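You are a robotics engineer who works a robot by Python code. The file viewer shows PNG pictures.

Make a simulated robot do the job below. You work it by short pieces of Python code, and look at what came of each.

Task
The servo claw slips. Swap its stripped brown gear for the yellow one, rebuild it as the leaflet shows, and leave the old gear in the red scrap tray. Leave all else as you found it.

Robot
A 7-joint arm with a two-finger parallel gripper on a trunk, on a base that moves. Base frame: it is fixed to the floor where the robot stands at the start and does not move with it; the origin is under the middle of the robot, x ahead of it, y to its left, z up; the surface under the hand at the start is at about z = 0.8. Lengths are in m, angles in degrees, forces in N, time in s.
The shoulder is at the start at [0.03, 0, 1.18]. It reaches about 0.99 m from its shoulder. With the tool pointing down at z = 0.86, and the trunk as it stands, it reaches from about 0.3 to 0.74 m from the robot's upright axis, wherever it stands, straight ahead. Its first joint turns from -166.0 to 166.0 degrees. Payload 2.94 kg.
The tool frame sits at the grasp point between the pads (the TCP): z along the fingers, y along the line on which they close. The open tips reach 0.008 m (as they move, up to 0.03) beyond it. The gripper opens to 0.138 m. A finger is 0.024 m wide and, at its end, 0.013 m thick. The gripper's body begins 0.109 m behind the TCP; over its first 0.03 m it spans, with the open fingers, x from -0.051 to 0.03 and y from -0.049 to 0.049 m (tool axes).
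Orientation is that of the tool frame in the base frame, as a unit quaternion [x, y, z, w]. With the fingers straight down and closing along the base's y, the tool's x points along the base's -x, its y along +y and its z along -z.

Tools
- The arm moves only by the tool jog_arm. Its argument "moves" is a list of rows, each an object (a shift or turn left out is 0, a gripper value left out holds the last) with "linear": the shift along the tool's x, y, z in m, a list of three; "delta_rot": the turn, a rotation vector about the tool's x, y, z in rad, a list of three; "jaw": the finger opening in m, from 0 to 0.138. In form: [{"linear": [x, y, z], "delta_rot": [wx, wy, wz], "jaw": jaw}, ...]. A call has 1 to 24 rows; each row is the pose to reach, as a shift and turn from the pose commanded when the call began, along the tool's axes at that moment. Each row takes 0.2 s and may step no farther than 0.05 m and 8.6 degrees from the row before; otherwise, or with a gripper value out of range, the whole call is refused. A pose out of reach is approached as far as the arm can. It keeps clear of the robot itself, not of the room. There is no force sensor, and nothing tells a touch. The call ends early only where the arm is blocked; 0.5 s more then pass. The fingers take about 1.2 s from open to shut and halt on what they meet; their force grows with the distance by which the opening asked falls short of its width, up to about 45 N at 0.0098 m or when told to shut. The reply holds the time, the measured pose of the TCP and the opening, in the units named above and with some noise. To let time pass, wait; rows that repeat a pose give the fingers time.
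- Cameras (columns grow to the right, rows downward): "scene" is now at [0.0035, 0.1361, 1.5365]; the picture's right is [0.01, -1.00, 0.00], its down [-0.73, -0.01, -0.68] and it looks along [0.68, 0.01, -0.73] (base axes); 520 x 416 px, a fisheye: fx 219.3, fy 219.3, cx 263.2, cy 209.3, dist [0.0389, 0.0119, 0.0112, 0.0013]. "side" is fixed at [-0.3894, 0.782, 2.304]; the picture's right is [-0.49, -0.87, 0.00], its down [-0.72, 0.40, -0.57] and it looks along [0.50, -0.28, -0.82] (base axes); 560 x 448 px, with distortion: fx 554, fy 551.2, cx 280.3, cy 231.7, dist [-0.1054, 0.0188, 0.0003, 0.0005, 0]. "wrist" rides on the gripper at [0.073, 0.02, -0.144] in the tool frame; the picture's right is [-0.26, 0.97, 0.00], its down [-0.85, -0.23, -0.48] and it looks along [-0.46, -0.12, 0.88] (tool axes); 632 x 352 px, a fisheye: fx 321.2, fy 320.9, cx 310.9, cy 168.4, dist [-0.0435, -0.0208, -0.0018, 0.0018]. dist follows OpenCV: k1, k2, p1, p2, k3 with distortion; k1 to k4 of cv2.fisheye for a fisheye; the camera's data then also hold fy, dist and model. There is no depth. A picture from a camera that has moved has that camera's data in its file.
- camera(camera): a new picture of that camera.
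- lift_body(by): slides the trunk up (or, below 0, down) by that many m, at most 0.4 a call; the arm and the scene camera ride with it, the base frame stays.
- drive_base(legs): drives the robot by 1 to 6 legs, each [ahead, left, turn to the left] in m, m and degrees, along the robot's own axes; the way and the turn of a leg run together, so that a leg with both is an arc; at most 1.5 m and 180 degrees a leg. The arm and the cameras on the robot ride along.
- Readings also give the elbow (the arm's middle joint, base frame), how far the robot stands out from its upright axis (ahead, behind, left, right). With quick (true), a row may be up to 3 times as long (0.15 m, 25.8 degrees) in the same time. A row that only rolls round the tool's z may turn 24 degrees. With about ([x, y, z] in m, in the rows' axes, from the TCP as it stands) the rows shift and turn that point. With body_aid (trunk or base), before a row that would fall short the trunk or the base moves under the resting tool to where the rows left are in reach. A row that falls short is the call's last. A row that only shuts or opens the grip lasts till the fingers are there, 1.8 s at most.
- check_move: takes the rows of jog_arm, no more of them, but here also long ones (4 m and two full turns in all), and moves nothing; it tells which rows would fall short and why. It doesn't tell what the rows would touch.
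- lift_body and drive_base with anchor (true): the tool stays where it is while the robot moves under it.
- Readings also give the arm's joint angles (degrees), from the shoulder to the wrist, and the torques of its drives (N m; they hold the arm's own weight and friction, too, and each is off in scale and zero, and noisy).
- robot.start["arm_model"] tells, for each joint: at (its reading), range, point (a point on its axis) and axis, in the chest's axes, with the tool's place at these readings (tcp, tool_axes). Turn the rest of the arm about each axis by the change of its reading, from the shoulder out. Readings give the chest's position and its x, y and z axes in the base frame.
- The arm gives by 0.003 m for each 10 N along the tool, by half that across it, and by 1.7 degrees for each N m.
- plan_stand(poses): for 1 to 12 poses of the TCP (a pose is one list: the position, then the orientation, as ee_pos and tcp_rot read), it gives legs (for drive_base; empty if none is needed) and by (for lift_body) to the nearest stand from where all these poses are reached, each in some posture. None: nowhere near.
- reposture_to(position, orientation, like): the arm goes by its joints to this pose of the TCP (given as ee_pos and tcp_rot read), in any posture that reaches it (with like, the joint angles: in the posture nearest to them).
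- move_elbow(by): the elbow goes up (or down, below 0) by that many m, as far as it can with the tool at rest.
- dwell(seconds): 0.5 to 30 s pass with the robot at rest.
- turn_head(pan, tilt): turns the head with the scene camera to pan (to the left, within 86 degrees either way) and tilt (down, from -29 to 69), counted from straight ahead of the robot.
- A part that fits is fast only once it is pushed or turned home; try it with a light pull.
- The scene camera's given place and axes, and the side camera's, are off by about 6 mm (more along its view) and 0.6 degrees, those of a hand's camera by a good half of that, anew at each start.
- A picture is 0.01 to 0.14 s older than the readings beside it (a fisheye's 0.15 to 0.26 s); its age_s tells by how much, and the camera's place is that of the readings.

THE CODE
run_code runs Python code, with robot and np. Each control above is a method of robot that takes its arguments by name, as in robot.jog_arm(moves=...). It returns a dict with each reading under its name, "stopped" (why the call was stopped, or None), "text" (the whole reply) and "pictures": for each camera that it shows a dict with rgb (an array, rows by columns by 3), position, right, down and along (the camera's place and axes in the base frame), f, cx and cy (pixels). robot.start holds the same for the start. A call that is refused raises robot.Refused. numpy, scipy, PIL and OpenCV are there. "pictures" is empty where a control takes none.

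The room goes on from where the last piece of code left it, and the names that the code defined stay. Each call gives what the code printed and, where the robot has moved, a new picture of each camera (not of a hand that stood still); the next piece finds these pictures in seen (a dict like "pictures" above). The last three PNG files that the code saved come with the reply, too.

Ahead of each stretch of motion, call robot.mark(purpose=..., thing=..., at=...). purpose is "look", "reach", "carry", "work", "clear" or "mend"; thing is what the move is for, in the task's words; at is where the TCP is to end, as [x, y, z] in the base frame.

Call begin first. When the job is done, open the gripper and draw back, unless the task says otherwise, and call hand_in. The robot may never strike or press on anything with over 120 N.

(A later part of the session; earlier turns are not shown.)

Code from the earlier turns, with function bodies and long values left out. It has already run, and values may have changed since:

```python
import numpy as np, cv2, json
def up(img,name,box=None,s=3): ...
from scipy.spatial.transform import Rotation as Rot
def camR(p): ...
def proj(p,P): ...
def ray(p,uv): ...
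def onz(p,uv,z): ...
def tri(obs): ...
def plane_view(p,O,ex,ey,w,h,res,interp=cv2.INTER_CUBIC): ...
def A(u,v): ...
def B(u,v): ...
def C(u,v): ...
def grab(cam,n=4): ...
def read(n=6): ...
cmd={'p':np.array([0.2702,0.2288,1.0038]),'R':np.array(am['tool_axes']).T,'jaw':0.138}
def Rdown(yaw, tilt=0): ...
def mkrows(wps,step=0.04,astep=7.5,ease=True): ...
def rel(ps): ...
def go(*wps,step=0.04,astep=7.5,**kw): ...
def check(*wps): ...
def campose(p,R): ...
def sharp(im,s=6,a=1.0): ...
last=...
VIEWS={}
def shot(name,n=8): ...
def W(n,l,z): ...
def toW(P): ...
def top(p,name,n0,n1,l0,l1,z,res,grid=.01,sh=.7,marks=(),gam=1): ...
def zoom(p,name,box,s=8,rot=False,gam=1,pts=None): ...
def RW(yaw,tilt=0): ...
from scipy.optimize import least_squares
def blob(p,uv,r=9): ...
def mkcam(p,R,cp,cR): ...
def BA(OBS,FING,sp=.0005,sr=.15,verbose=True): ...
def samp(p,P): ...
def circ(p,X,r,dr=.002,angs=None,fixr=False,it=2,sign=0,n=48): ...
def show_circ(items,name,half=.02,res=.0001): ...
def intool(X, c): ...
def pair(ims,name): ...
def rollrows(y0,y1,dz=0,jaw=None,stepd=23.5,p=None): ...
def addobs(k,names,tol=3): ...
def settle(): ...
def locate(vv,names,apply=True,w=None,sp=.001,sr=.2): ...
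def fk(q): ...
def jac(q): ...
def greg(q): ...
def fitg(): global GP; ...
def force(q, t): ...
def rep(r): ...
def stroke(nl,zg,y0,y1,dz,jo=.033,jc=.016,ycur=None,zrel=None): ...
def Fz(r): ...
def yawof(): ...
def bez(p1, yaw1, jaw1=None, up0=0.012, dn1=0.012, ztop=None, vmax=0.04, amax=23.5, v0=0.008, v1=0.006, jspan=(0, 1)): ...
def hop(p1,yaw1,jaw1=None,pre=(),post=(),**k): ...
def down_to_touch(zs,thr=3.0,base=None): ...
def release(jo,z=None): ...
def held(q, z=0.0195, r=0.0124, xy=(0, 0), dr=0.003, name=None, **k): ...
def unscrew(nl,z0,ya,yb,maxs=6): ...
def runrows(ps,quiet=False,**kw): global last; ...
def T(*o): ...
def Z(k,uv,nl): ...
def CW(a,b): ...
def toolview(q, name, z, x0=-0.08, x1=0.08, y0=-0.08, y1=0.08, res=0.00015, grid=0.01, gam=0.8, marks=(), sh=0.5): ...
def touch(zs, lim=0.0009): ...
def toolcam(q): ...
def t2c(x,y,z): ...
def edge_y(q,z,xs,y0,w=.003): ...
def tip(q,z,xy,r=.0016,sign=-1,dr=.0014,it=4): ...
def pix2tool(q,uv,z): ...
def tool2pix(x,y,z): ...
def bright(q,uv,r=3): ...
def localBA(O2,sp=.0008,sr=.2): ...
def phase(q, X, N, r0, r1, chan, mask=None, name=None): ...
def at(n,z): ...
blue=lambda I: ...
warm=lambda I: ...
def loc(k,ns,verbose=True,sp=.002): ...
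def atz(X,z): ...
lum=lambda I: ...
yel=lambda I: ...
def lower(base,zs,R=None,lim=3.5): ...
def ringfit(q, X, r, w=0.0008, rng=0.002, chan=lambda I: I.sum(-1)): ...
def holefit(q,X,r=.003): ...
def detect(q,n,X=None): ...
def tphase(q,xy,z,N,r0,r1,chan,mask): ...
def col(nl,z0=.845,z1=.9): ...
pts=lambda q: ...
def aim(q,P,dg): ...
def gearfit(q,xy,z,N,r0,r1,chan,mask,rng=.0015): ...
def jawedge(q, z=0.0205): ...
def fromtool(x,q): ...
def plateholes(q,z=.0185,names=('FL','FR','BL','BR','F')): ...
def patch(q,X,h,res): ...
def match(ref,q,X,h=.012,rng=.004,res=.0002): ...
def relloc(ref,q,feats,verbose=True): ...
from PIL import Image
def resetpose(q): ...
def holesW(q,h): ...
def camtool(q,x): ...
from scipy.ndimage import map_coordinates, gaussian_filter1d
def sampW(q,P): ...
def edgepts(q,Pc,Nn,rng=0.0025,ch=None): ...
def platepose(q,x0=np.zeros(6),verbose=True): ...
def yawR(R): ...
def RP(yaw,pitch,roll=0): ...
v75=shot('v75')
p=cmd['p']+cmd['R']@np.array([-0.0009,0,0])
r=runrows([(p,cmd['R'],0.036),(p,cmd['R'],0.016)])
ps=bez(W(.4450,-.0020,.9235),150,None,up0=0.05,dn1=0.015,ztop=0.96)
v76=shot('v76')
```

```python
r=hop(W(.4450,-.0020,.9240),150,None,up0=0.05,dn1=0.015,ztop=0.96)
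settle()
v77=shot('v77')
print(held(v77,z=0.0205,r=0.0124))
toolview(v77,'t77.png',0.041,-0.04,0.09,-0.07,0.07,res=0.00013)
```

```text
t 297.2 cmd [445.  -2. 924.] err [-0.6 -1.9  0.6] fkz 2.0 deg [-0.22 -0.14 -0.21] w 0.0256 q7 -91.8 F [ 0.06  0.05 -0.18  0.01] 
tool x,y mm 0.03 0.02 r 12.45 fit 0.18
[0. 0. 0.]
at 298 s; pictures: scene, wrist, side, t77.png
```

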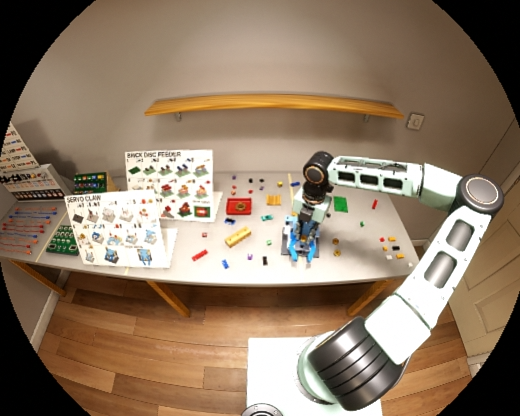

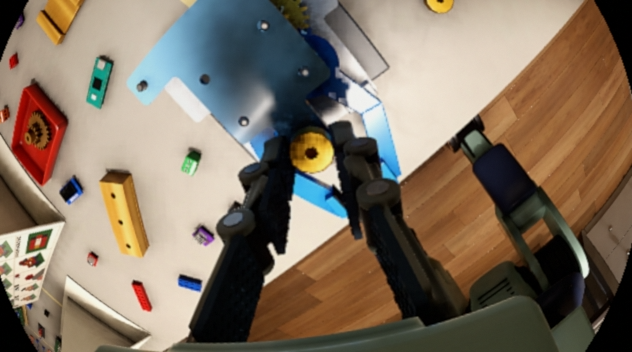

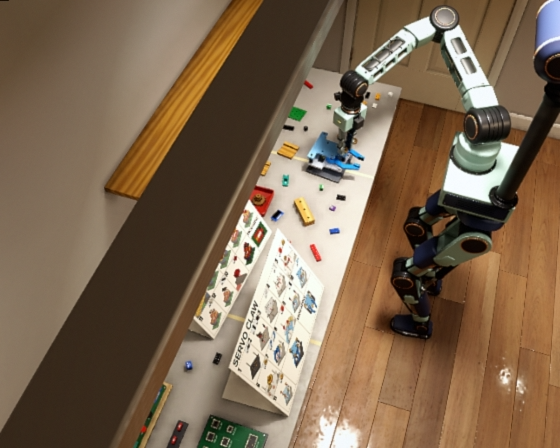

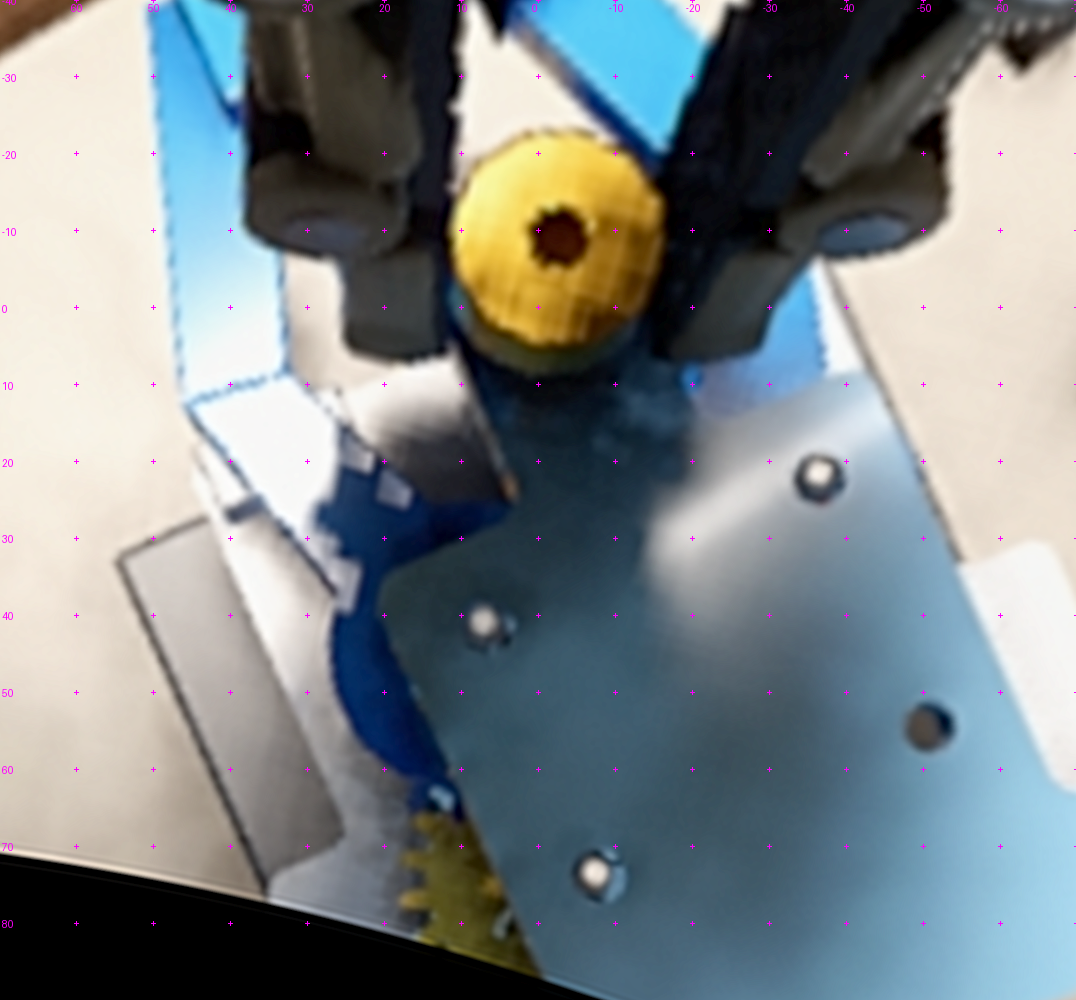

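```python
PAT=dict(FL=(30.7,23.7),FR=(30.7,-23.7),BL=(-4.75,23.7),BR=(-4.75,-23.7),F=(66.3,0))
PAT={k:np.array(v)/1003. for k,v in PAT.items()}
# nominal plate frame -> W
def pat2W(xy,z=.883,d=(0,0,0)):
    a=np.radians(-6.45+d[2]); n,l=-xy[0],xy[1]
    return W(.5113+d[0]+np.cos(a)*n-np.sin(a)*l,-.0098+d[1]+np.sin(a)*n+np.cos(a)*l,z)
for k in PAT: print(k,np.round(toW(pat2W(PAT[k]))*1000,1))
def holeloc(q,names,name=None):
    resetpose(q); obs={}
    for k in names:
        X,rr,fit=circ(q,pat2W(PAT[k]),.0032,dr=0.0018,it=3)[:3]
        X,rr,fit=circ(q,X,.0032,dr=0.0008,it=2)[:3]
        obs[k]=np.array(proj(q,X[None])).ravel()
        print(k,np.round(toW(X)*1000,2),round(rr*1000,2),round(fit,2))
    f=lambda x:np.concatenate([np.array(proj(q,pat2W(PAT[k],.883+x[3],x[:3])[None])).ravel()-obs[k] for k in names]+[[x[3]/0.004,x[2]/1.5]])
    s=least_squares(f,np.zeros(4),x_scale=[.001,.001,.5,.001])
    print('plate off n,l',np.round(s.x[:2]*1000,2),'rot',round(s.x[2],2),'dz',round(s.x[3]*1000,2),'res',np.round(s.fun,2))
    return s.x
x=holeloc(v77,['FL','FR','BL','BR'])
PF=pat2W(PAT['F'],.889+x[3],x[:3]); print(np.round(toW(PF)*1000,2), np.round(v77['tR'].T@(PF-v77['tp'])*1000,2))
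```

```text
FL [483.5  17.1 883. ]
FR [478.2 -29.8 883. ]
BL [518.7  13.1 883. ]
BR [513.4 -33.8 883. ]
F [445.6  -2.4 883. ]
FL [482.36  18.5  883.  ] 3.16 0.05
FR [478.01 -27.97 883.  ] 2.93 0.21
BL [517.65  14.58 883.  ] 3.0 0.09
BR [512.16 -32.58 883.  ] 2.11 0.02
plate off n,l [-0.9   1.76] rot 0.05 dz -1.03 res [-0.35 -0.46  1.04  0.27  0.08 -0.06 -0.79  0.23 -0.26  0.04]
[444.71  -0.68 887.97] [-0.91 -1.   36.03]
at 298 s; pictures: none, as the robot has not moved
```

```python
NF=(.4447,-.0009)
R=RW(150)
r=runrows([(W(*NF,.9220),R,.016),(W(*NF,.9190),R,.016),(W(*NF,.9165),R,.016),(W(*NF,.9165),R,.016),(W(*NF,.9165),R,.016)])
v78=shot('v78')
print(held(v78,z=0.0205,r=0.0124,name='h78.png'))
x=holeloc(v78,['FL','BL','FR'])
PF=pat2W(PAT['F'],.889+x[3],x[:3]); print(np.round(toW(PF)*1000,2), np.round(v78['tR'].T@(PF-v78['tp'])*1000,2))
print(r['joint torques'])
```

```text
t 298.8 cmd [444.7  -0.9 916.5] err [-0.7 -1.8  2.6] fkz 3.2 deg [-0.23 -0.02 -0.32] w 0.0256 q7 -91.5 F [-4.03 -1.15  5.32 -0.01] 
tool x,y mm 0.06 0.09 r 12.5 fit 0.18
[0.0001 0.0001 0.    ]
FL [483.22  18.7  883.  ] 3.21 0.11
BL [518.08  14.9  883.  ] 2.9 0.06
FR [477.46 -27.91 883.  ] 1.83 0.0
plate off n,l [-0.62  1.83] rot -0.25 dz -0.43 res [-0.    0.37  0.13 -0.17 -0.11 -0.19 -0.11 -0.16]
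[445.02  -0.27 888.57] [-0.03 -0.71 27.93]
[0.5, -16.62, 4.57, -3.44, -0.84, -1.07, 0.15]
at 299 s; pictures: scene, wrist, side, h78.png
```

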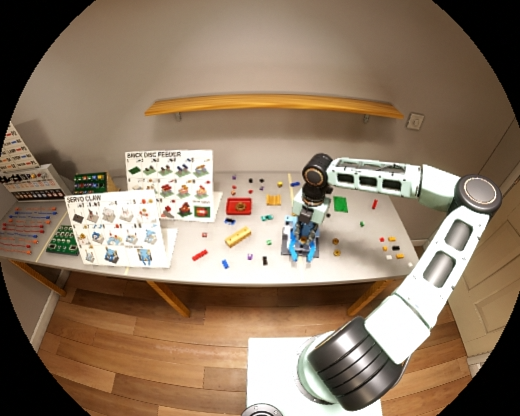

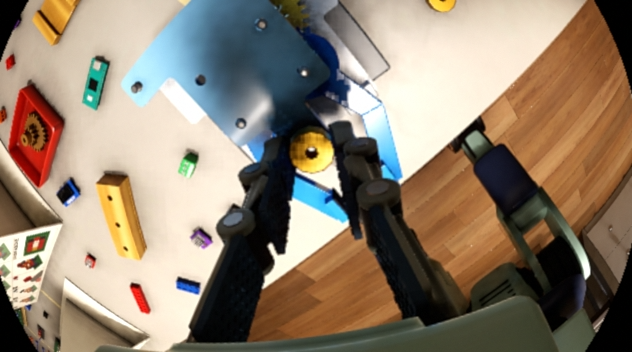

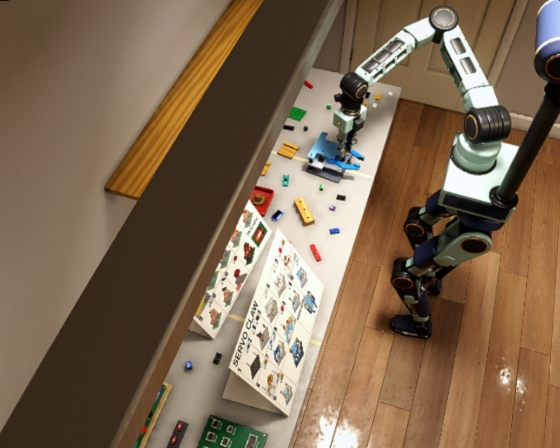

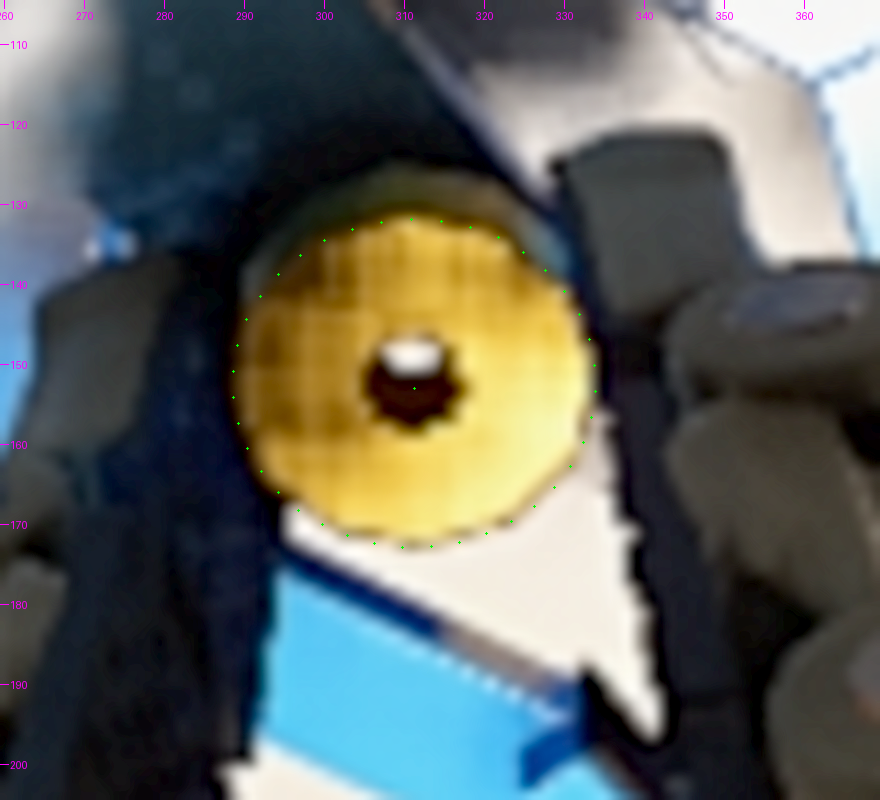

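```python
robot.mark(purpose='work',thing='brass thumb nut',at=list(W(*NF,.9158)))
r=runrows(rollrows(150,-135,dz=-0.0007,stepd=23.9)); cmd['yaw']=-135
settle()
v79=shot('v79')
print(held(v79,z=0.0205,r=0.0124,name='h79.png'))
print(r['joint torques'], last['joint torques'])
```

```text
t 301.7 cmd [444.7  -0.9 915.8] err [-0.7 -2.7  2.9] fkz 2.7 deg [-0.08  0.08 -0.36] w 0.0256 q7 165.6 F [-3.37 -1.52  6.08  0.04] 
tool x,y mm 0.04 -0.07 r 12.28 fit 0.21
[ 0.     -0.0001  0.    ]
[-0.11, -15.78, 1.27, -5.98, -0.05, -1.37, 0.19] [-0.11, -15.78, 1.27, -5.98, -0.05, -1.37, 0.19]
at 302 s; pictures: scene, wrist, side, h79.png
```

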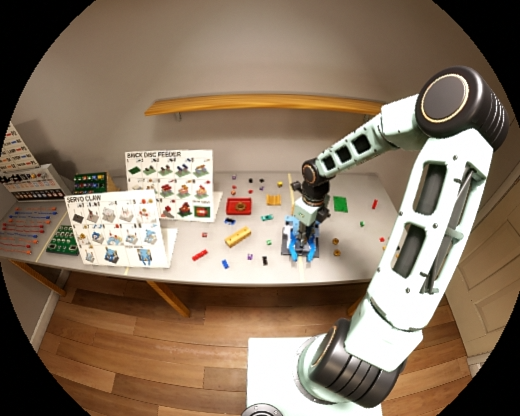

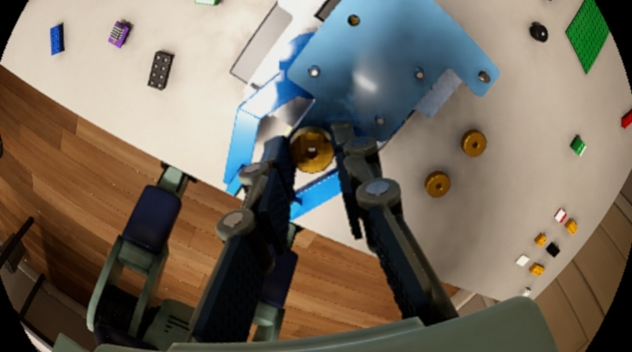

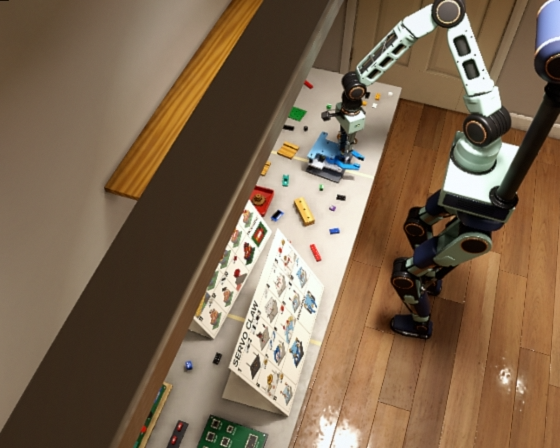

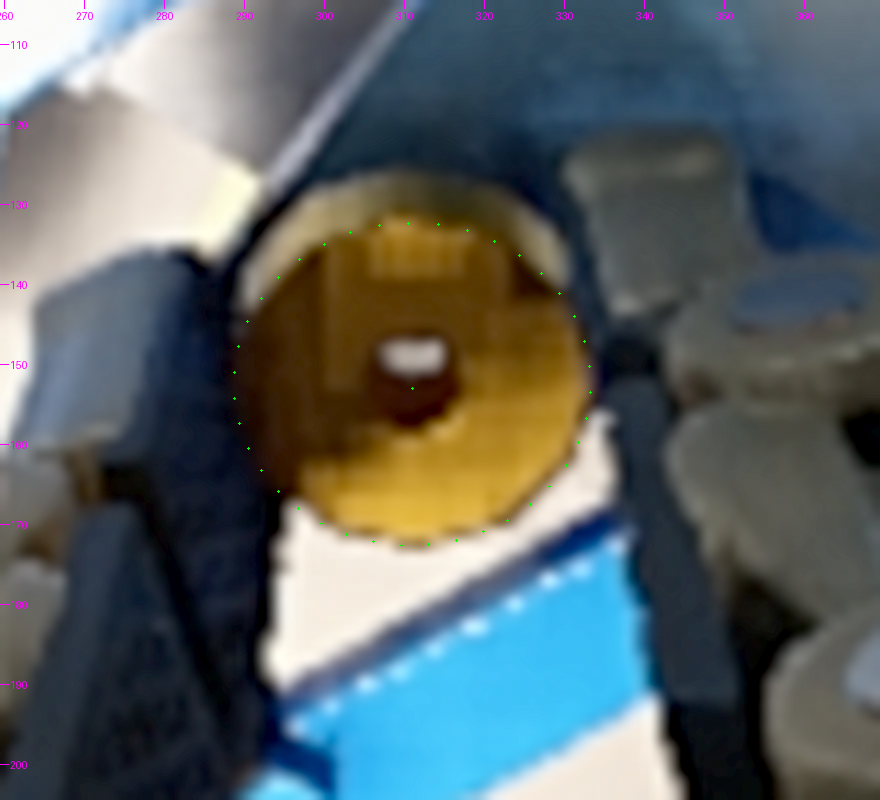

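```python
ims=[]
names=['v5','v7','v8','v9','v10','v11','v12','v14','v15','v17','v78','v79']
for v in names:
    q=VIEWS[v]
    c=Image.fromarray(q['rgb']).crop((296,138,326,168)).resize((270,270),Image.BICUBIC)
    ims.append(np.array(c))
Image.fromarray(np.vstack([np.hstack(ims[:6]),np.hstack(ims[6:])])).save('st.png')
print(r['text'])
for v in ['v78','v79']:
    q=VIEWS[v]; x=holeloc(q,['FL','BL','FR','BR'])
    print(v,np.round(q['rgb'][143:160,309:314,2].mean(1)))
```

```text
time_s: 301.7
ee_pos: [0.6534, -0.0608, 0.9187]
tcp_rot: [0.729, 0.685, -0.001, 0.0]
width: 0.0256
joint angles: [32.9, 34.2, 39.2, 119.8, -35.3, 38.1, 165.6]
joint torques: [-0.11, -15.78, 1.27, -5.98, -0.05, -1.37, 0.19]
elbow: [0.5608, -0.2802, 1.4485]
joints allow a turn about the tool's z of: [90.0, -360.0]
trunk travel left (down, up): [-0.386, 0.068]
robot x, y, heading: [0.3238, -0.3575, 42.0]
stands out: [0.532, 0.283, 0.283, 0.283]
chest position: [0.3205, -0.3563, 1.1667]
chest axes: [[0.746, 0.666, 0.0006], [-0.666, 0.746, 0.0006], [-0.0001, -0.0009, 1.0]]
head pan, tilt: [0.7, 47.2]
FL [483.22  18.7  883.  ] 3.21 0.11
BL [518.08  14.9  883.  ] 2.9 0.06
FR [477.46 -27.91 883.  ] 1.83 0.0
BR [513.44 -32.47 883.  ] 2.39 0.21
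plate off n,l [-0.39  1.49] rot -0.02 dz 0.6 res [-0.05  0.33 -0.31 -0.32  0.04 -0.8   0.3   0.82  0.15 -0.02]
v78 [ 32.  27.  37.  55.  95. 168. 191. 157.  75.  12.   1.   1.   0.   0.
   0.   9.  36.]
FL [483.67  19.92 883.  ] 2.97 0.1
BL [518.55  16.07 883.  ] 3.02 0.11
FR [478.32 -26.68 883.  ] 2.96 0.2
BR [513.17 -31.47 883.  ] 2.26 0.1
plate off n,l [-0.04  2.75] rot -0.2 dz -0.08 res [-0.14  0.05  0.44 -0.04  0.2   0.49 -0.52 -0.5  -0.02 -0.13]
v79 [  2.   3.   4.   7.  39.  97. 120. 103.  51.  11.   2.   1.   0.   0.
   0.   2.  11.]
at 302 s; pictures: st.png
```

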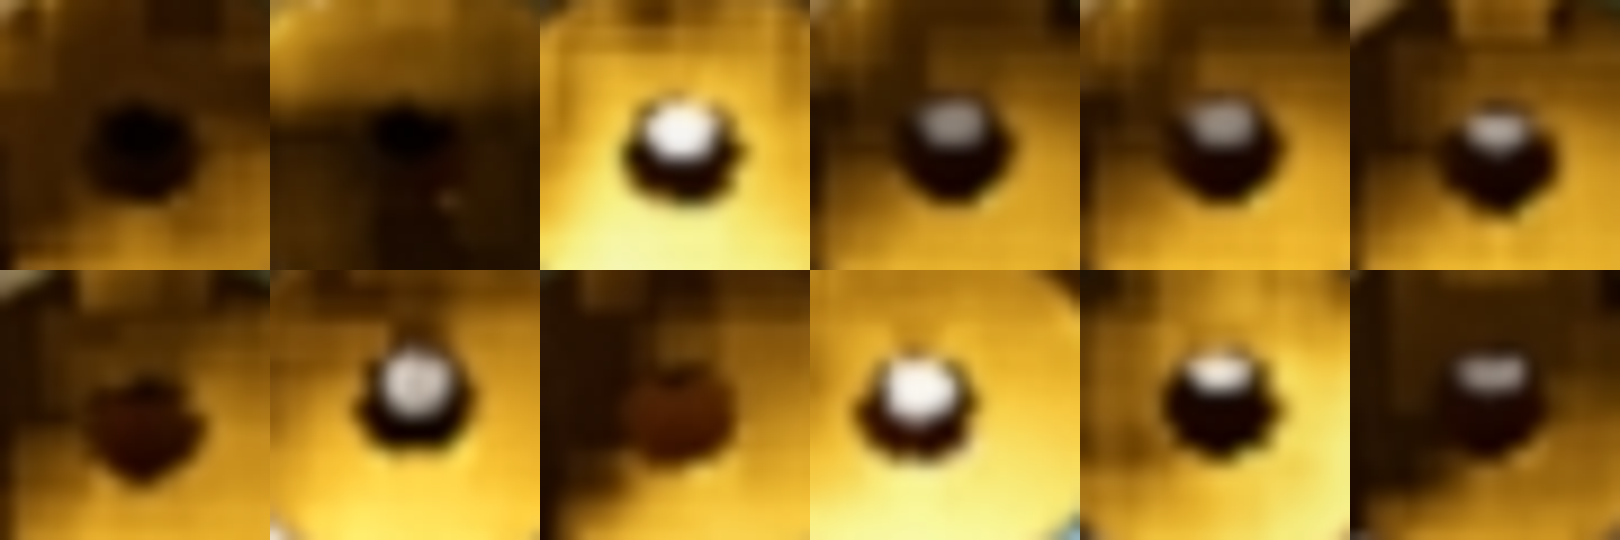

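```python
def studpatch(q,verbose=True):
    import io,contextlib
    with contextlib.redirect_stdout(io.StringIO()):
        c=held(q,z=0.0205,r=0.0124)
    uv=np.array(tool2pix(c[0],c[1],0.0205)).ravel()
    im=(q['rgb'][...,2].astype(float)/255)**2.2
    d=np.array(tool2pix(c[0]-0.001,c[1],0.0205)).ravel()-uv; d/=np.linalg.norm(d); t=np.array([d[1],-d[0]])
    s=np.arange(-9,7,0.05)
    pr=np.mean([map_coordinates(im,[uv[1]+s*d[1]+k*t[1],uv[0]+s*d[0]+k*t[0]],order=3) for k in (-1,0,1)],0)
    m=(s>-6)&(s<3); i=np.argmax(pr*m); h=pr[i]/2
    j=i
    while j<len(s)-1 and pr[j]>h: j+=1
    k=i
    while k>0 and pr[k]>h: k-=1
    if verbose: print('nut x %.2f  patch from %.2f to %.2f  h %.2f peak %.2f'%(c[0]*1000,s[k],s[j],s[j]-s[k],pr[i]))
    return s[j]
for v in ['v14','v17','v8','v9','v10','v11','v78','v79']:
    print(v,end=' '); studpatch(VIEWS[v])
```

```text
v14 nut x 0.06  patch from -5.60 to -0.30  h 5.30 peak 0.48
v17 nut x 0.47  patch from -5.15 to 0.00  h 5.15 peak 0.81
v8 nut x -1.30  patch from -5.65 to -0.90  h 4.75 peak 0.85
v9 nut x -1.09  patch from -5.55 to -1.95  h 3.60 peak 0.17
v10 nut x -0.94  patch from -5.25 to -1.65  h 3.60 peak 0.19
v11 nut x -1.88  patch from -5.60 to -2.70  h 2.90 peak 0.27
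v78 nut x 0.06  patch from -5.70 to -2.75  h 2.95 peak 0.56
v79 nut x 0.04  patch from -5.55 to -2.75  h 2.80 peak 0.17
at 302 s; pictures: none, as the robot has not moved
```

```python
NF=(.4441,-.0011)
robot.mark(purpose='work',thing='brass thumb nut',at=list(W(*NF,.9148)))
stroke(NF,.9162,216,-130,-0.0014,ycur=-135); cmd['yaw']=-130
settle()
v80=shot('v80'); studpatch(v80)
print(held(v80,z=0.0205,r=0.0124,name='h80.png'))
print(last['joint torques'])
```

```text
t 306.7 cmd [444.1  -1.1 916.2] err [-0.7 -2.2 -0.5] fkz 0.1 deg [0.09 0.07 0.27] w 0.026 q7 -157.2 F [-0.05  1.85 -0.6   0.02] 
t 310.2 cmd [444.1  -1.1 914.8] err [-1.  -1.6  1.2] fkz 0.0 deg [-0.08  0.08 -0.34] w 0.026 q7 161.0 F [ 0.61 -0.31 -1.44  0.04] 
nut x -1.76  patch from -8.85 to -5.75  h 3.10 peak 0.00
tool x,y mm -1.76 -0.28 r 12.37 fit 0.19
[-0.0018 -0.0003  0.    ]
[0.01, -17.59, 1.39, -5.4, 0.06, -0.13, 0.2]
at 311 s; pictures: scene, wrist, side, h80.png
```

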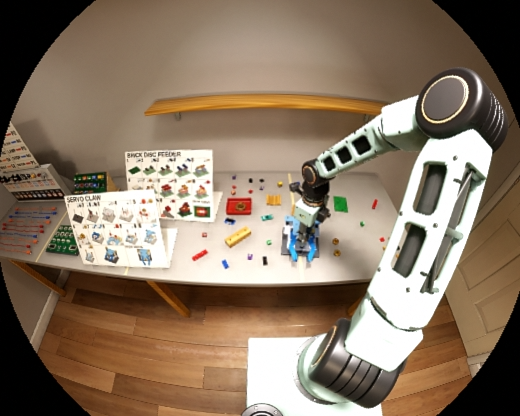

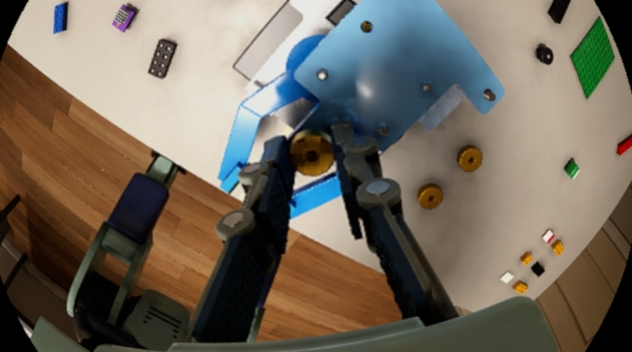

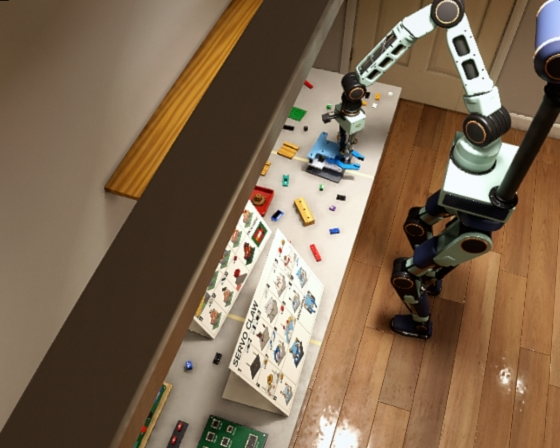

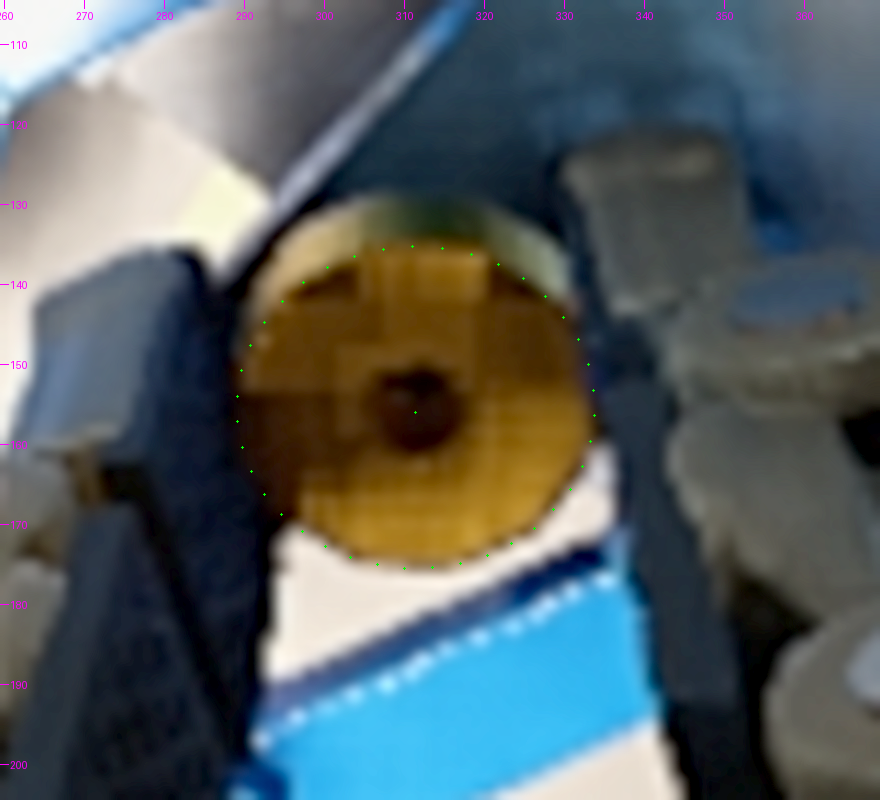

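```python
ims=[]
for v in ['v5','v7','v79','v80']:
    q=VIEWS[v]
    c=np.array(Image.fromarray(q['rgb']).crop((296,138,326,168)).resize((360,360),Image.BICUBIC)).astype(float)
    ims.append(np.clip((c/60)**0.7*255,0,255).astype(np.uint8))
Image.fromarray(np.hstack(ims)).save('st.png')
import io,contextlib
def nuth(q,key='F',names=('FL','BL','FR','BR')):
    with contextlib.redirect_stdout(io.StringIO()):
        x=holeloc(q,list(names)); c=held(q,z=0.0205,r=0.0124)
    uv=np.array(tool2pix(c[0],c[1],0.0205)).ravel()
    zs=np.arange(0.885,0.905,0.0001)
    e=np.array([np.array(proj(q,pat2W(PAT[key],z+x[3],x[:3])[None])).ravel()-uv for z in zs])
    i=np.argmin(np.linalg.norm(e,axis=1)); print('nut top z',round(zs[i],4),'res',np.round(e[i],2),'plate',np.round(x*[1e3,1e3,1,1e3],2))
for v in ['v8','v9','v10','v11','v78','v79','v80']:
    print(v,end=' '); nuth(VIEWS[v])
```

```text
v8 nut top z 0.8966 res [-0.83  0.03] plate [-0.86  0.08 -0.3   0.93]
v9 nut top z 0.8982 res [ 0.14 -0.03] plate [-1.26  0.13 -0.27  0.2 ]
v10 nut top z 0.8986 res [0.69 0.01] plate [-1.19  0.13 -0.05  2.4 ]
v11 nut top z 0.8989 res [-0.26  0.01] plate [-2.01 -0.2  -0.15  1.89]
v78 nut top z 0.8959 res [-0.87 -0.03] plate [-0.39  1.49 -0.02  0.6 ]
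v79 nut top z 0.8986 res [-1.42  0.02] plate [-0.04  2.75 -0.2  -0.08]
v80 nut top z 0.8956 res [-0.05 -0.03] plate [-0.99  1.99  0.49  3.29]
at 311 s; pictures: st.png
```

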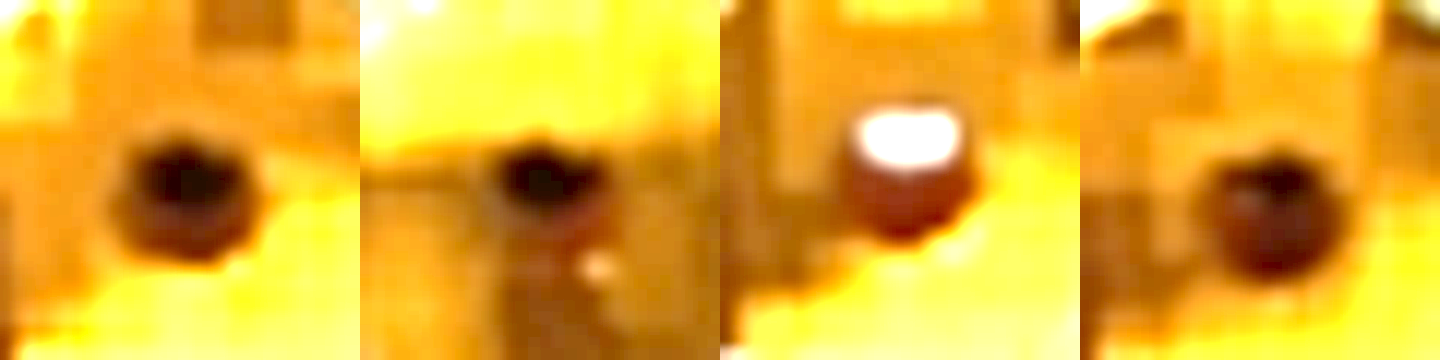

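```python
robot.mark(purpose='work',thing='brass thumb nut',at=list(W(*NF,.9183)))
R=cmd['R']
r=runrows([(W(*NF,.9183),R,.016),(W(*NF,.9183),R,.016)])
v81=shot('v81'); studpatch(v81); nuth(v81)
print(held(v81,z=0.0205,r=0.0124,name='h81.png'))
print(last['joint torques'])
```

```text
t 311.1 cmd [444.1  -1.1 918.3] err [-1.1 -1.5 -2.3] fkz -2.4 deg [-0.08  0.08 -0.18] w 0.026 q7 159.9 F [ 4.32 -0.03 -9.59  0.02] 
nut x -1.75  patch from -8.90 to -5.75  h 3.15 peak 0.00
nut top z 0.8991 res [ 0.46 -0.03] plate [-0.93  1.31  0.12  3.14]
tool x,y mm -1.75 -0.28 r 12.38 fit 0.19
[-0.0018 -0.0003  0.    ]
[0.61, -19.51, 1.69, -5.19, 0.49, 0.84, 0.15]
at 311 s; pictures: scene, wrist, side, h81.png
```

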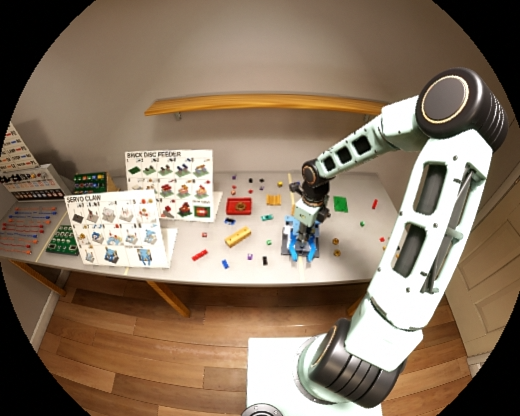

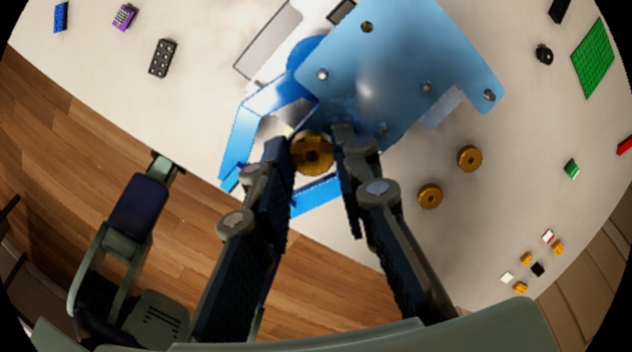

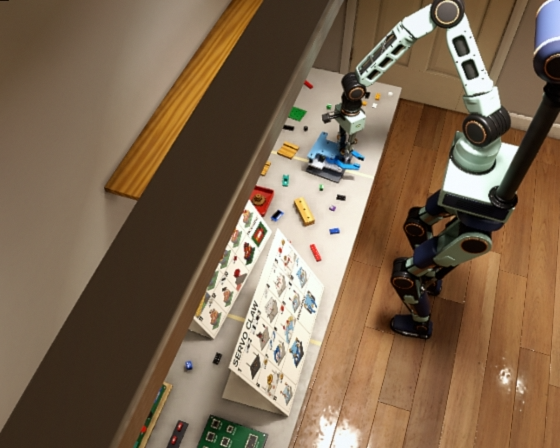

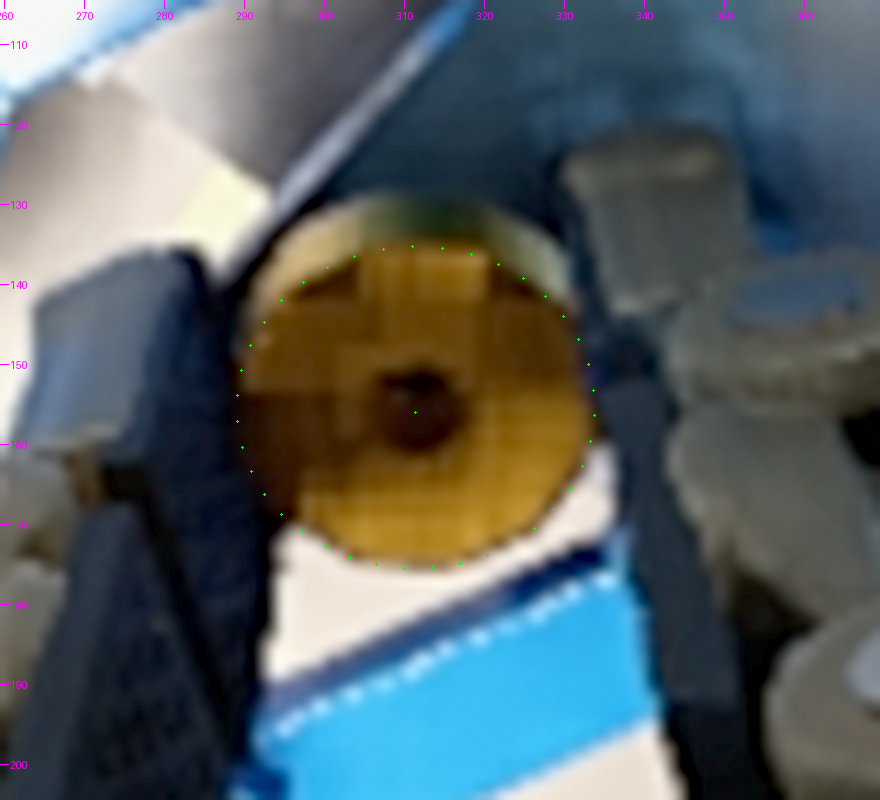

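```python
NF=(.4435,-.0018)
robot.mark(purpose='work',thing='brass thumb nut',at=list(W(*NF,.9142)))
stroke(NF,.9154,216,-130,-0.0012,ycur=-130); cmd['yaw']=-130
settle()
v82=shot('v82'); studpatch(v82)
print(held(v82,z=0.0205,r=0.0124,name='h82.png'))
print(last['joint torques'])
```

```text
t 315.7 cmd [443.5  -1.8 915.4] err [ 0.5 -1.6 -0.3] fkz -0.3 deg [-0.16  0.02  0.18] w 0.0255 q7 -157.4 F [ 0.17 -0.51  0.82  0.02] 
t 319.2 cmd [443.5  -1.8 914.2] err [ 0.1 -2.2  0.4] fkz 0.2 deg [ 0.24 -0.08  0.14] w 0.0255 q7 159.3 F [-0.05 -0.93 -0.05  0.03] 
nut x -0.72  patch from -9.00 to -5.20  h 3.80 peak 0.00
tool x,y mm -0.72 -0.35 r 12.51 fit 0.2
[-0.0007 -0.0004  0.    ]
[0.6, -16.97, 1.6, -5.52, 0.21, -0.44, 0.16]
at 320 s; pictures: scene, wrist, side, h82.png
```

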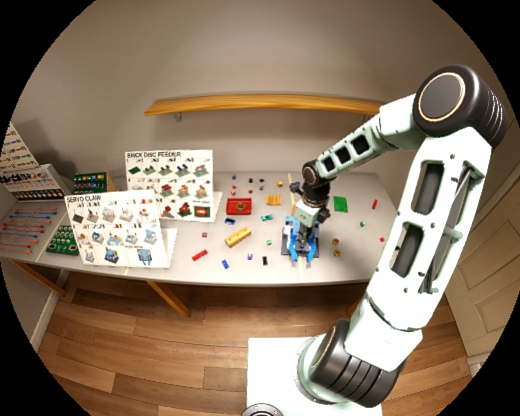

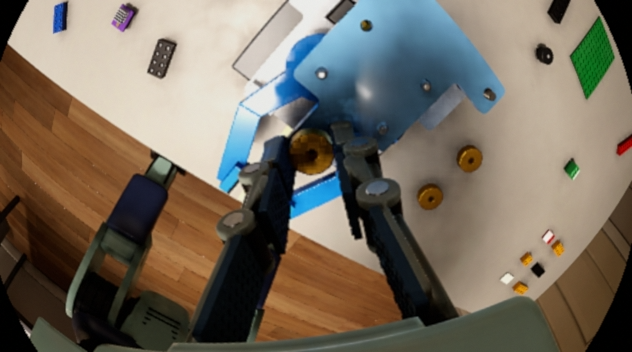

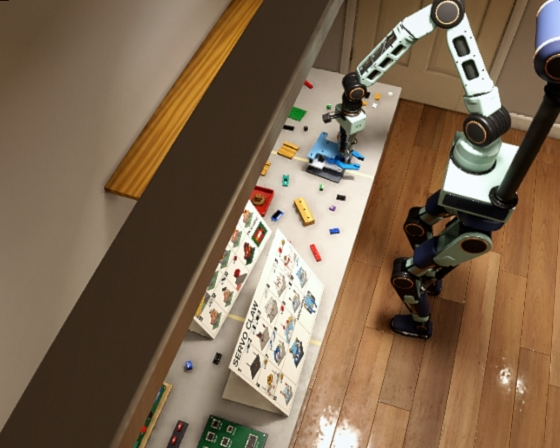

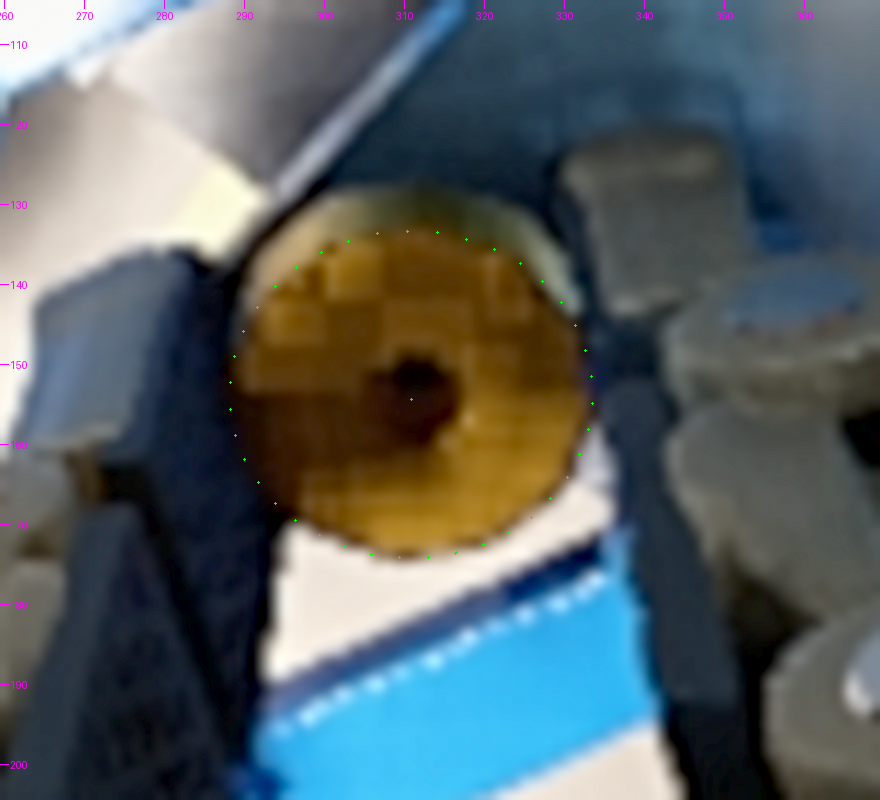

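```python
def t7(r): return r['joint torques'][6]-0.14
def yerr(r):
    return np.degrees((Rot.from_quat(r['tcp_rot'])*Rot.from_matrix(cmd['R']).inv()).as_rotvec()[2])
def regrip(nl,zg,y0,jo=.033,jc=.016):
    p0=cmd['p'].copy(); p1=W(*nl,zg); yc=cmd['yaw']
    rows=[(p0,cmd['R'],jo)]
    if np.linalg.norm(p1-p0)>1e-5: rows.append((p1,cmd['R'],jo))
    n=int(np.ceil(abs(y0-yc)/23.9))
    rows+=[(p1,RW(yc+(y0-yc)*(i+1)/n),jo) for i in range(n)]
    rows.append((p1,RW(y0),jc))
    r=runrows(rows); cmd['yaw']=y0
    return r
def turn(y1,pitch=0.00095,stepd=23.9):
    y0=cmd['yaw']
    r=runrows(rollrows(y0,y1,dz=(y1-y0)/360*pitch,stepd=stepd)); cmd['yaw']=y1
    print('   yaw',y1,'t7 %.2f'%t7(r),'yaw err %.2f'%yerr(r))
    return r
robot.mark(purpose='work',thing='brass thumb nut',at=list(W(*NF,.9133)))
regrip(NF,.9142,216,jc=.021)
for y in (97,-22,-130):
    r=turn(y)
    if abs(t7(r))>0.15: break
settle()
v83=shot('v83'); studpatch(v83)
print(held(v83,z=0.0205,r=0.0124,name='h83.png'))
```

```text
t 324.0 cmd [443.5  -1.8 914.2] err [-1.  -1.3  0.3] fkz 0.7 deg [-0.16  0.02  0.11] w 0.0261 q7 -157.3 F [ 1.14 -0.57  0.38  0.01] 
t 325.5 cmd [443.5  -1.8 913.9] err [ 0.3 -2.1  0.4] fkz 0.9 deg [ 0.04  0.11 -0.27] w 0.0261 q7 -41.1 F [ 0.08  5.39 -1.78 -0.01] 
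   yaw 97 t7 0.03 yaw err -0.27
t 326.8 cmd [443.5  -1.8 913.6] err [ 0.7 -2.   0.5] fkz 0.2 deg [-0.02  0.11 -0.22] w 0.0261 q7 69.1 F [ 4.99  0.54 -2.41  0.03] 
   yaw -22 t7 0.04 yaw err -0.22
t 328.7 cmd [443.5  -1.8 913.3] err [ 0.7 -2.3  0.4] fkz 0.4 deg [-0.08 -0.08 -0.34] w 0.0261 q7 160.4 F [ 0.14  0.79 -3.85 -0.06] 
   yaw -130 t7 -0.07 yaw err -0.34
nut x -0.66  patch from 0.70 to 2.20  h 1.50 peak 0.00
tool x,y mm -0.66 -0.05 r 12.32 fit 0.24
[-0.0007 -0.0001  0.    ]
at 329 s; pictures: scene, wrist, side, h83.png
```

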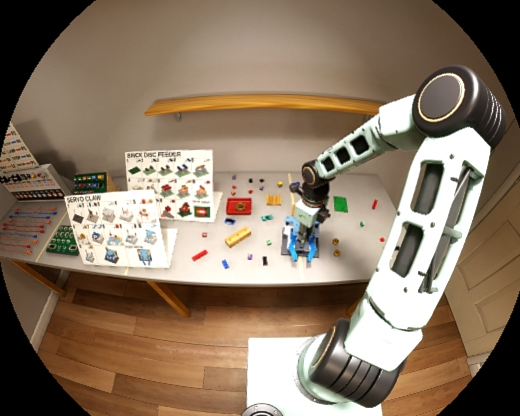

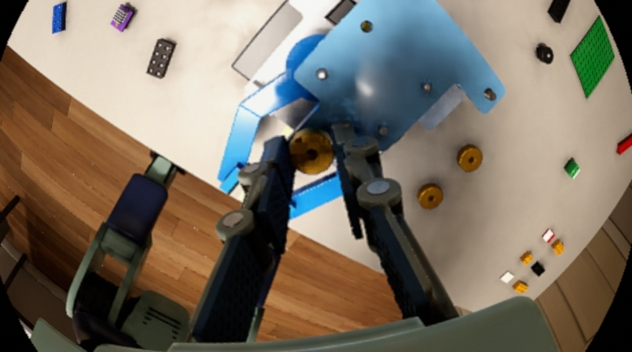

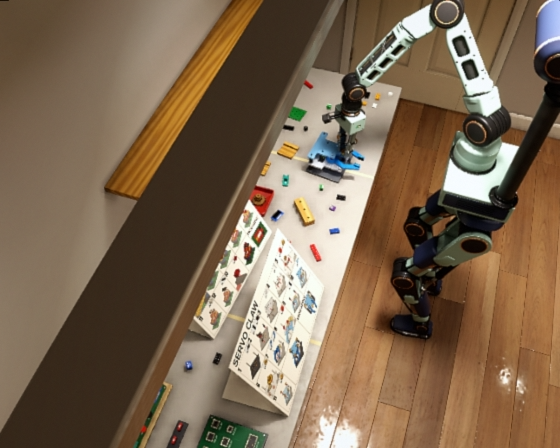

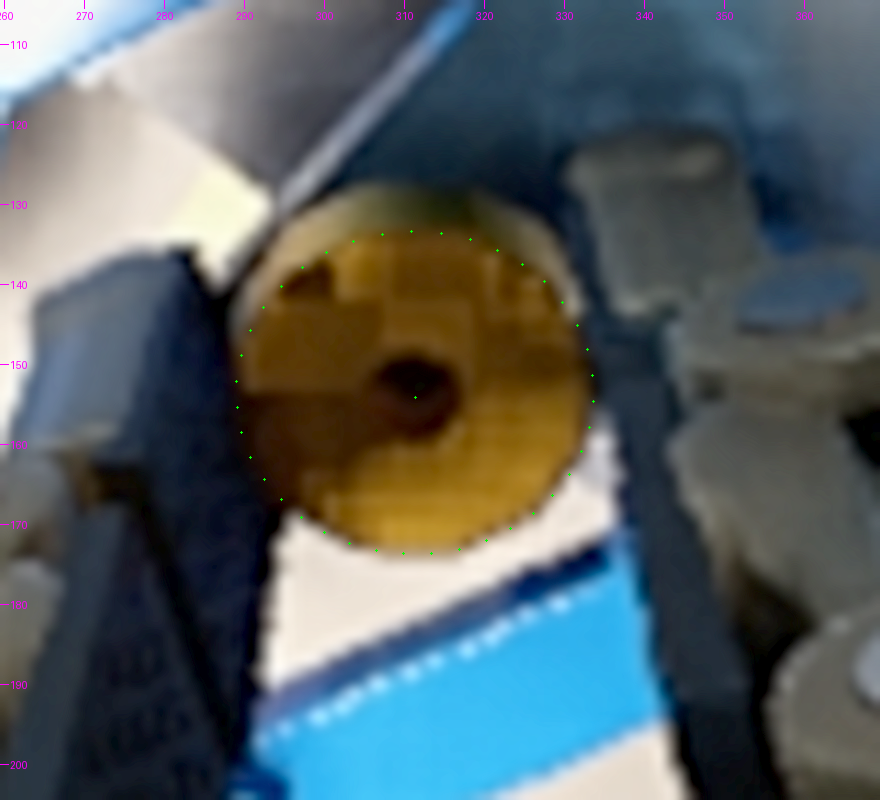

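```python
def prof(q,ch=0):
    with contextlib.redirect_stdout(io.StringIO()):
        c=held(q,z=0.0205,r=0.0124)
    uv=np.array(tool2pix(c[0],c[1],0.0205)).ravel()
    im=q['rgb'][...,ch].astype(float)
    d=np.array(tool2pix(c[0]-0.001,c[1],0.0205)).ravel()-uv; d/=np.linalg.norm(d); t=np.array([d[1],-d[0]])
    s=np.arange(-7,7.1,1.)
    return np.mean([map_coordinates(im,[uv[1]+s*d[1]+k*t[1],uv[0]+s*d[0]+k*t[0]],order=3) for k in (-1,0,1)],0)
print('   ',np.arange(-7,8))
ims=[]
for v in ['v5','v6','v80','v81','v82','v83']:
    print(v,np.round(prof(VIEWS[v])).astype(int))
    c=np.array(Image.fromarray(VIEWS[v]['rgb']).crop((296,138,326,168)).resize((270,270),Image.BICUBIC)).astype(float)
    ims.append(np.clip((c/70)**0.8*255,0,255).astype(np.uint8))
Image.fromarray(np.hstack(ims)).save('st.png')
```

```text
[-7 -6 -5 -4 -3 -2 -1  0  1  2  3  4  5  6  7]
v5 [ 52  35  17   7   5   5   8  13  18  20  20  29  67 114 135]
v6 [32 28 18  9  5  5  7 14 22 27 28 29 31 31 29]
v80 [69 49 24 11 13 15 17 17 16 14 13 17 35 60 77]
v81 [69 50 25 12 12 16 18 19 18 17 16 19 35 59 76]
v82 [68 52 30 12  6  7 10 15 18 18 17 17 23 37 52]
v83 [65 43 21  7  5  5  7 12 18 21 20 22 37 62 84]
at 329 s; pictures: st.png
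```

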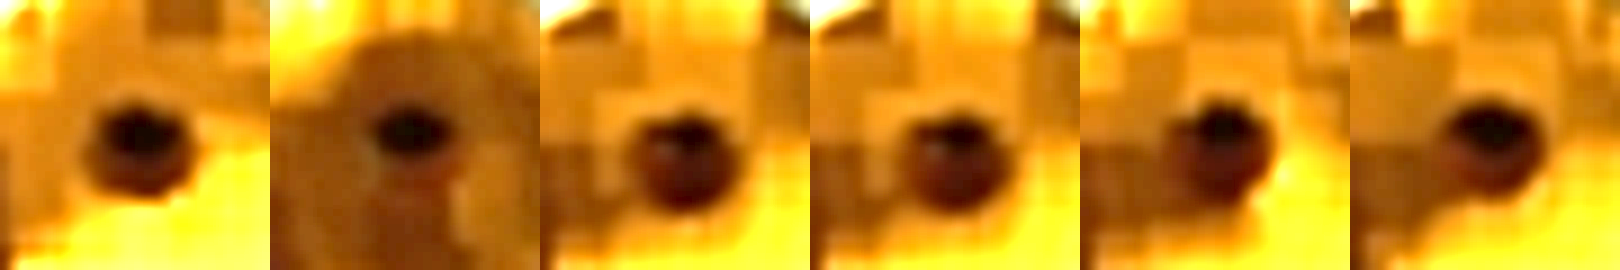

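```python
robot.mark(purpose='work',thing='brass thumb nut',at=list(W(*NF,.9128)))
regrip(NF,.9132,108,jc=.021)
y=108
while y>-130:
    y=max(y-47.5,-130)
    r=turn(y)
    if abs(t7(r))>0.15: break
settle()
v84=shot('v84'); print(np.round(prof(v84)).astype(int))
print(held(v84,z=0.0205,r=0.0124,name='h84.png'))
```

```text
t 332.8 cmd [443.5  -1.8 913.2] err [ 0.3 -1.4  0.9] fkz 1.3 deg [ 0.11 -0.03  0.18] w 0.0261 q7 -52.9 F [ 2.29  0.84 -0.93  0.02] 
t 333.7 cmd [443.5  -1.8 913.1] err [ 0.1 -1.5  0.9] fkz 1.3 deg [ 0.34 -0.13  0.04] w 0.0261 q7 -7.9 F [ 0.29  2.56 -0.88  0.01] 
   yaw 60.5 t7 0.02 yaw err 0.04
t 334.5 cmd [443.5  -1.8 912.9] err [ 0.  -1.4  0.8] fkz 1.3 deg [ 0.2   0.11 -0.13] w 0.0261 q7 35.7 F [ 0.26  4.13 -0.85  0.09] 
   yaw 13.0 t7 0.12 yaw err -0.13
t 335.2 cmd [443.5  -1.8 912.8] err [ 0.  -1.2  0.8] fkz 1.2 deg [0.11 0.01 0.15] w 0.0261 q7 77.3 F [ 0.68  3.03 -2.54  0.17] 
   yaw -34.5 t7 0.19 yaw err 0.15
[208 171 129 115 115 114 112  91  58  40  37  51  94 159 187]
tool x,y mm -0.83 -0.23 r 12.48 fit 0.16
[-0.0008 -0.0002  0.    ]
at 336 s; pictures: scene, wrist, side, h84.png
```

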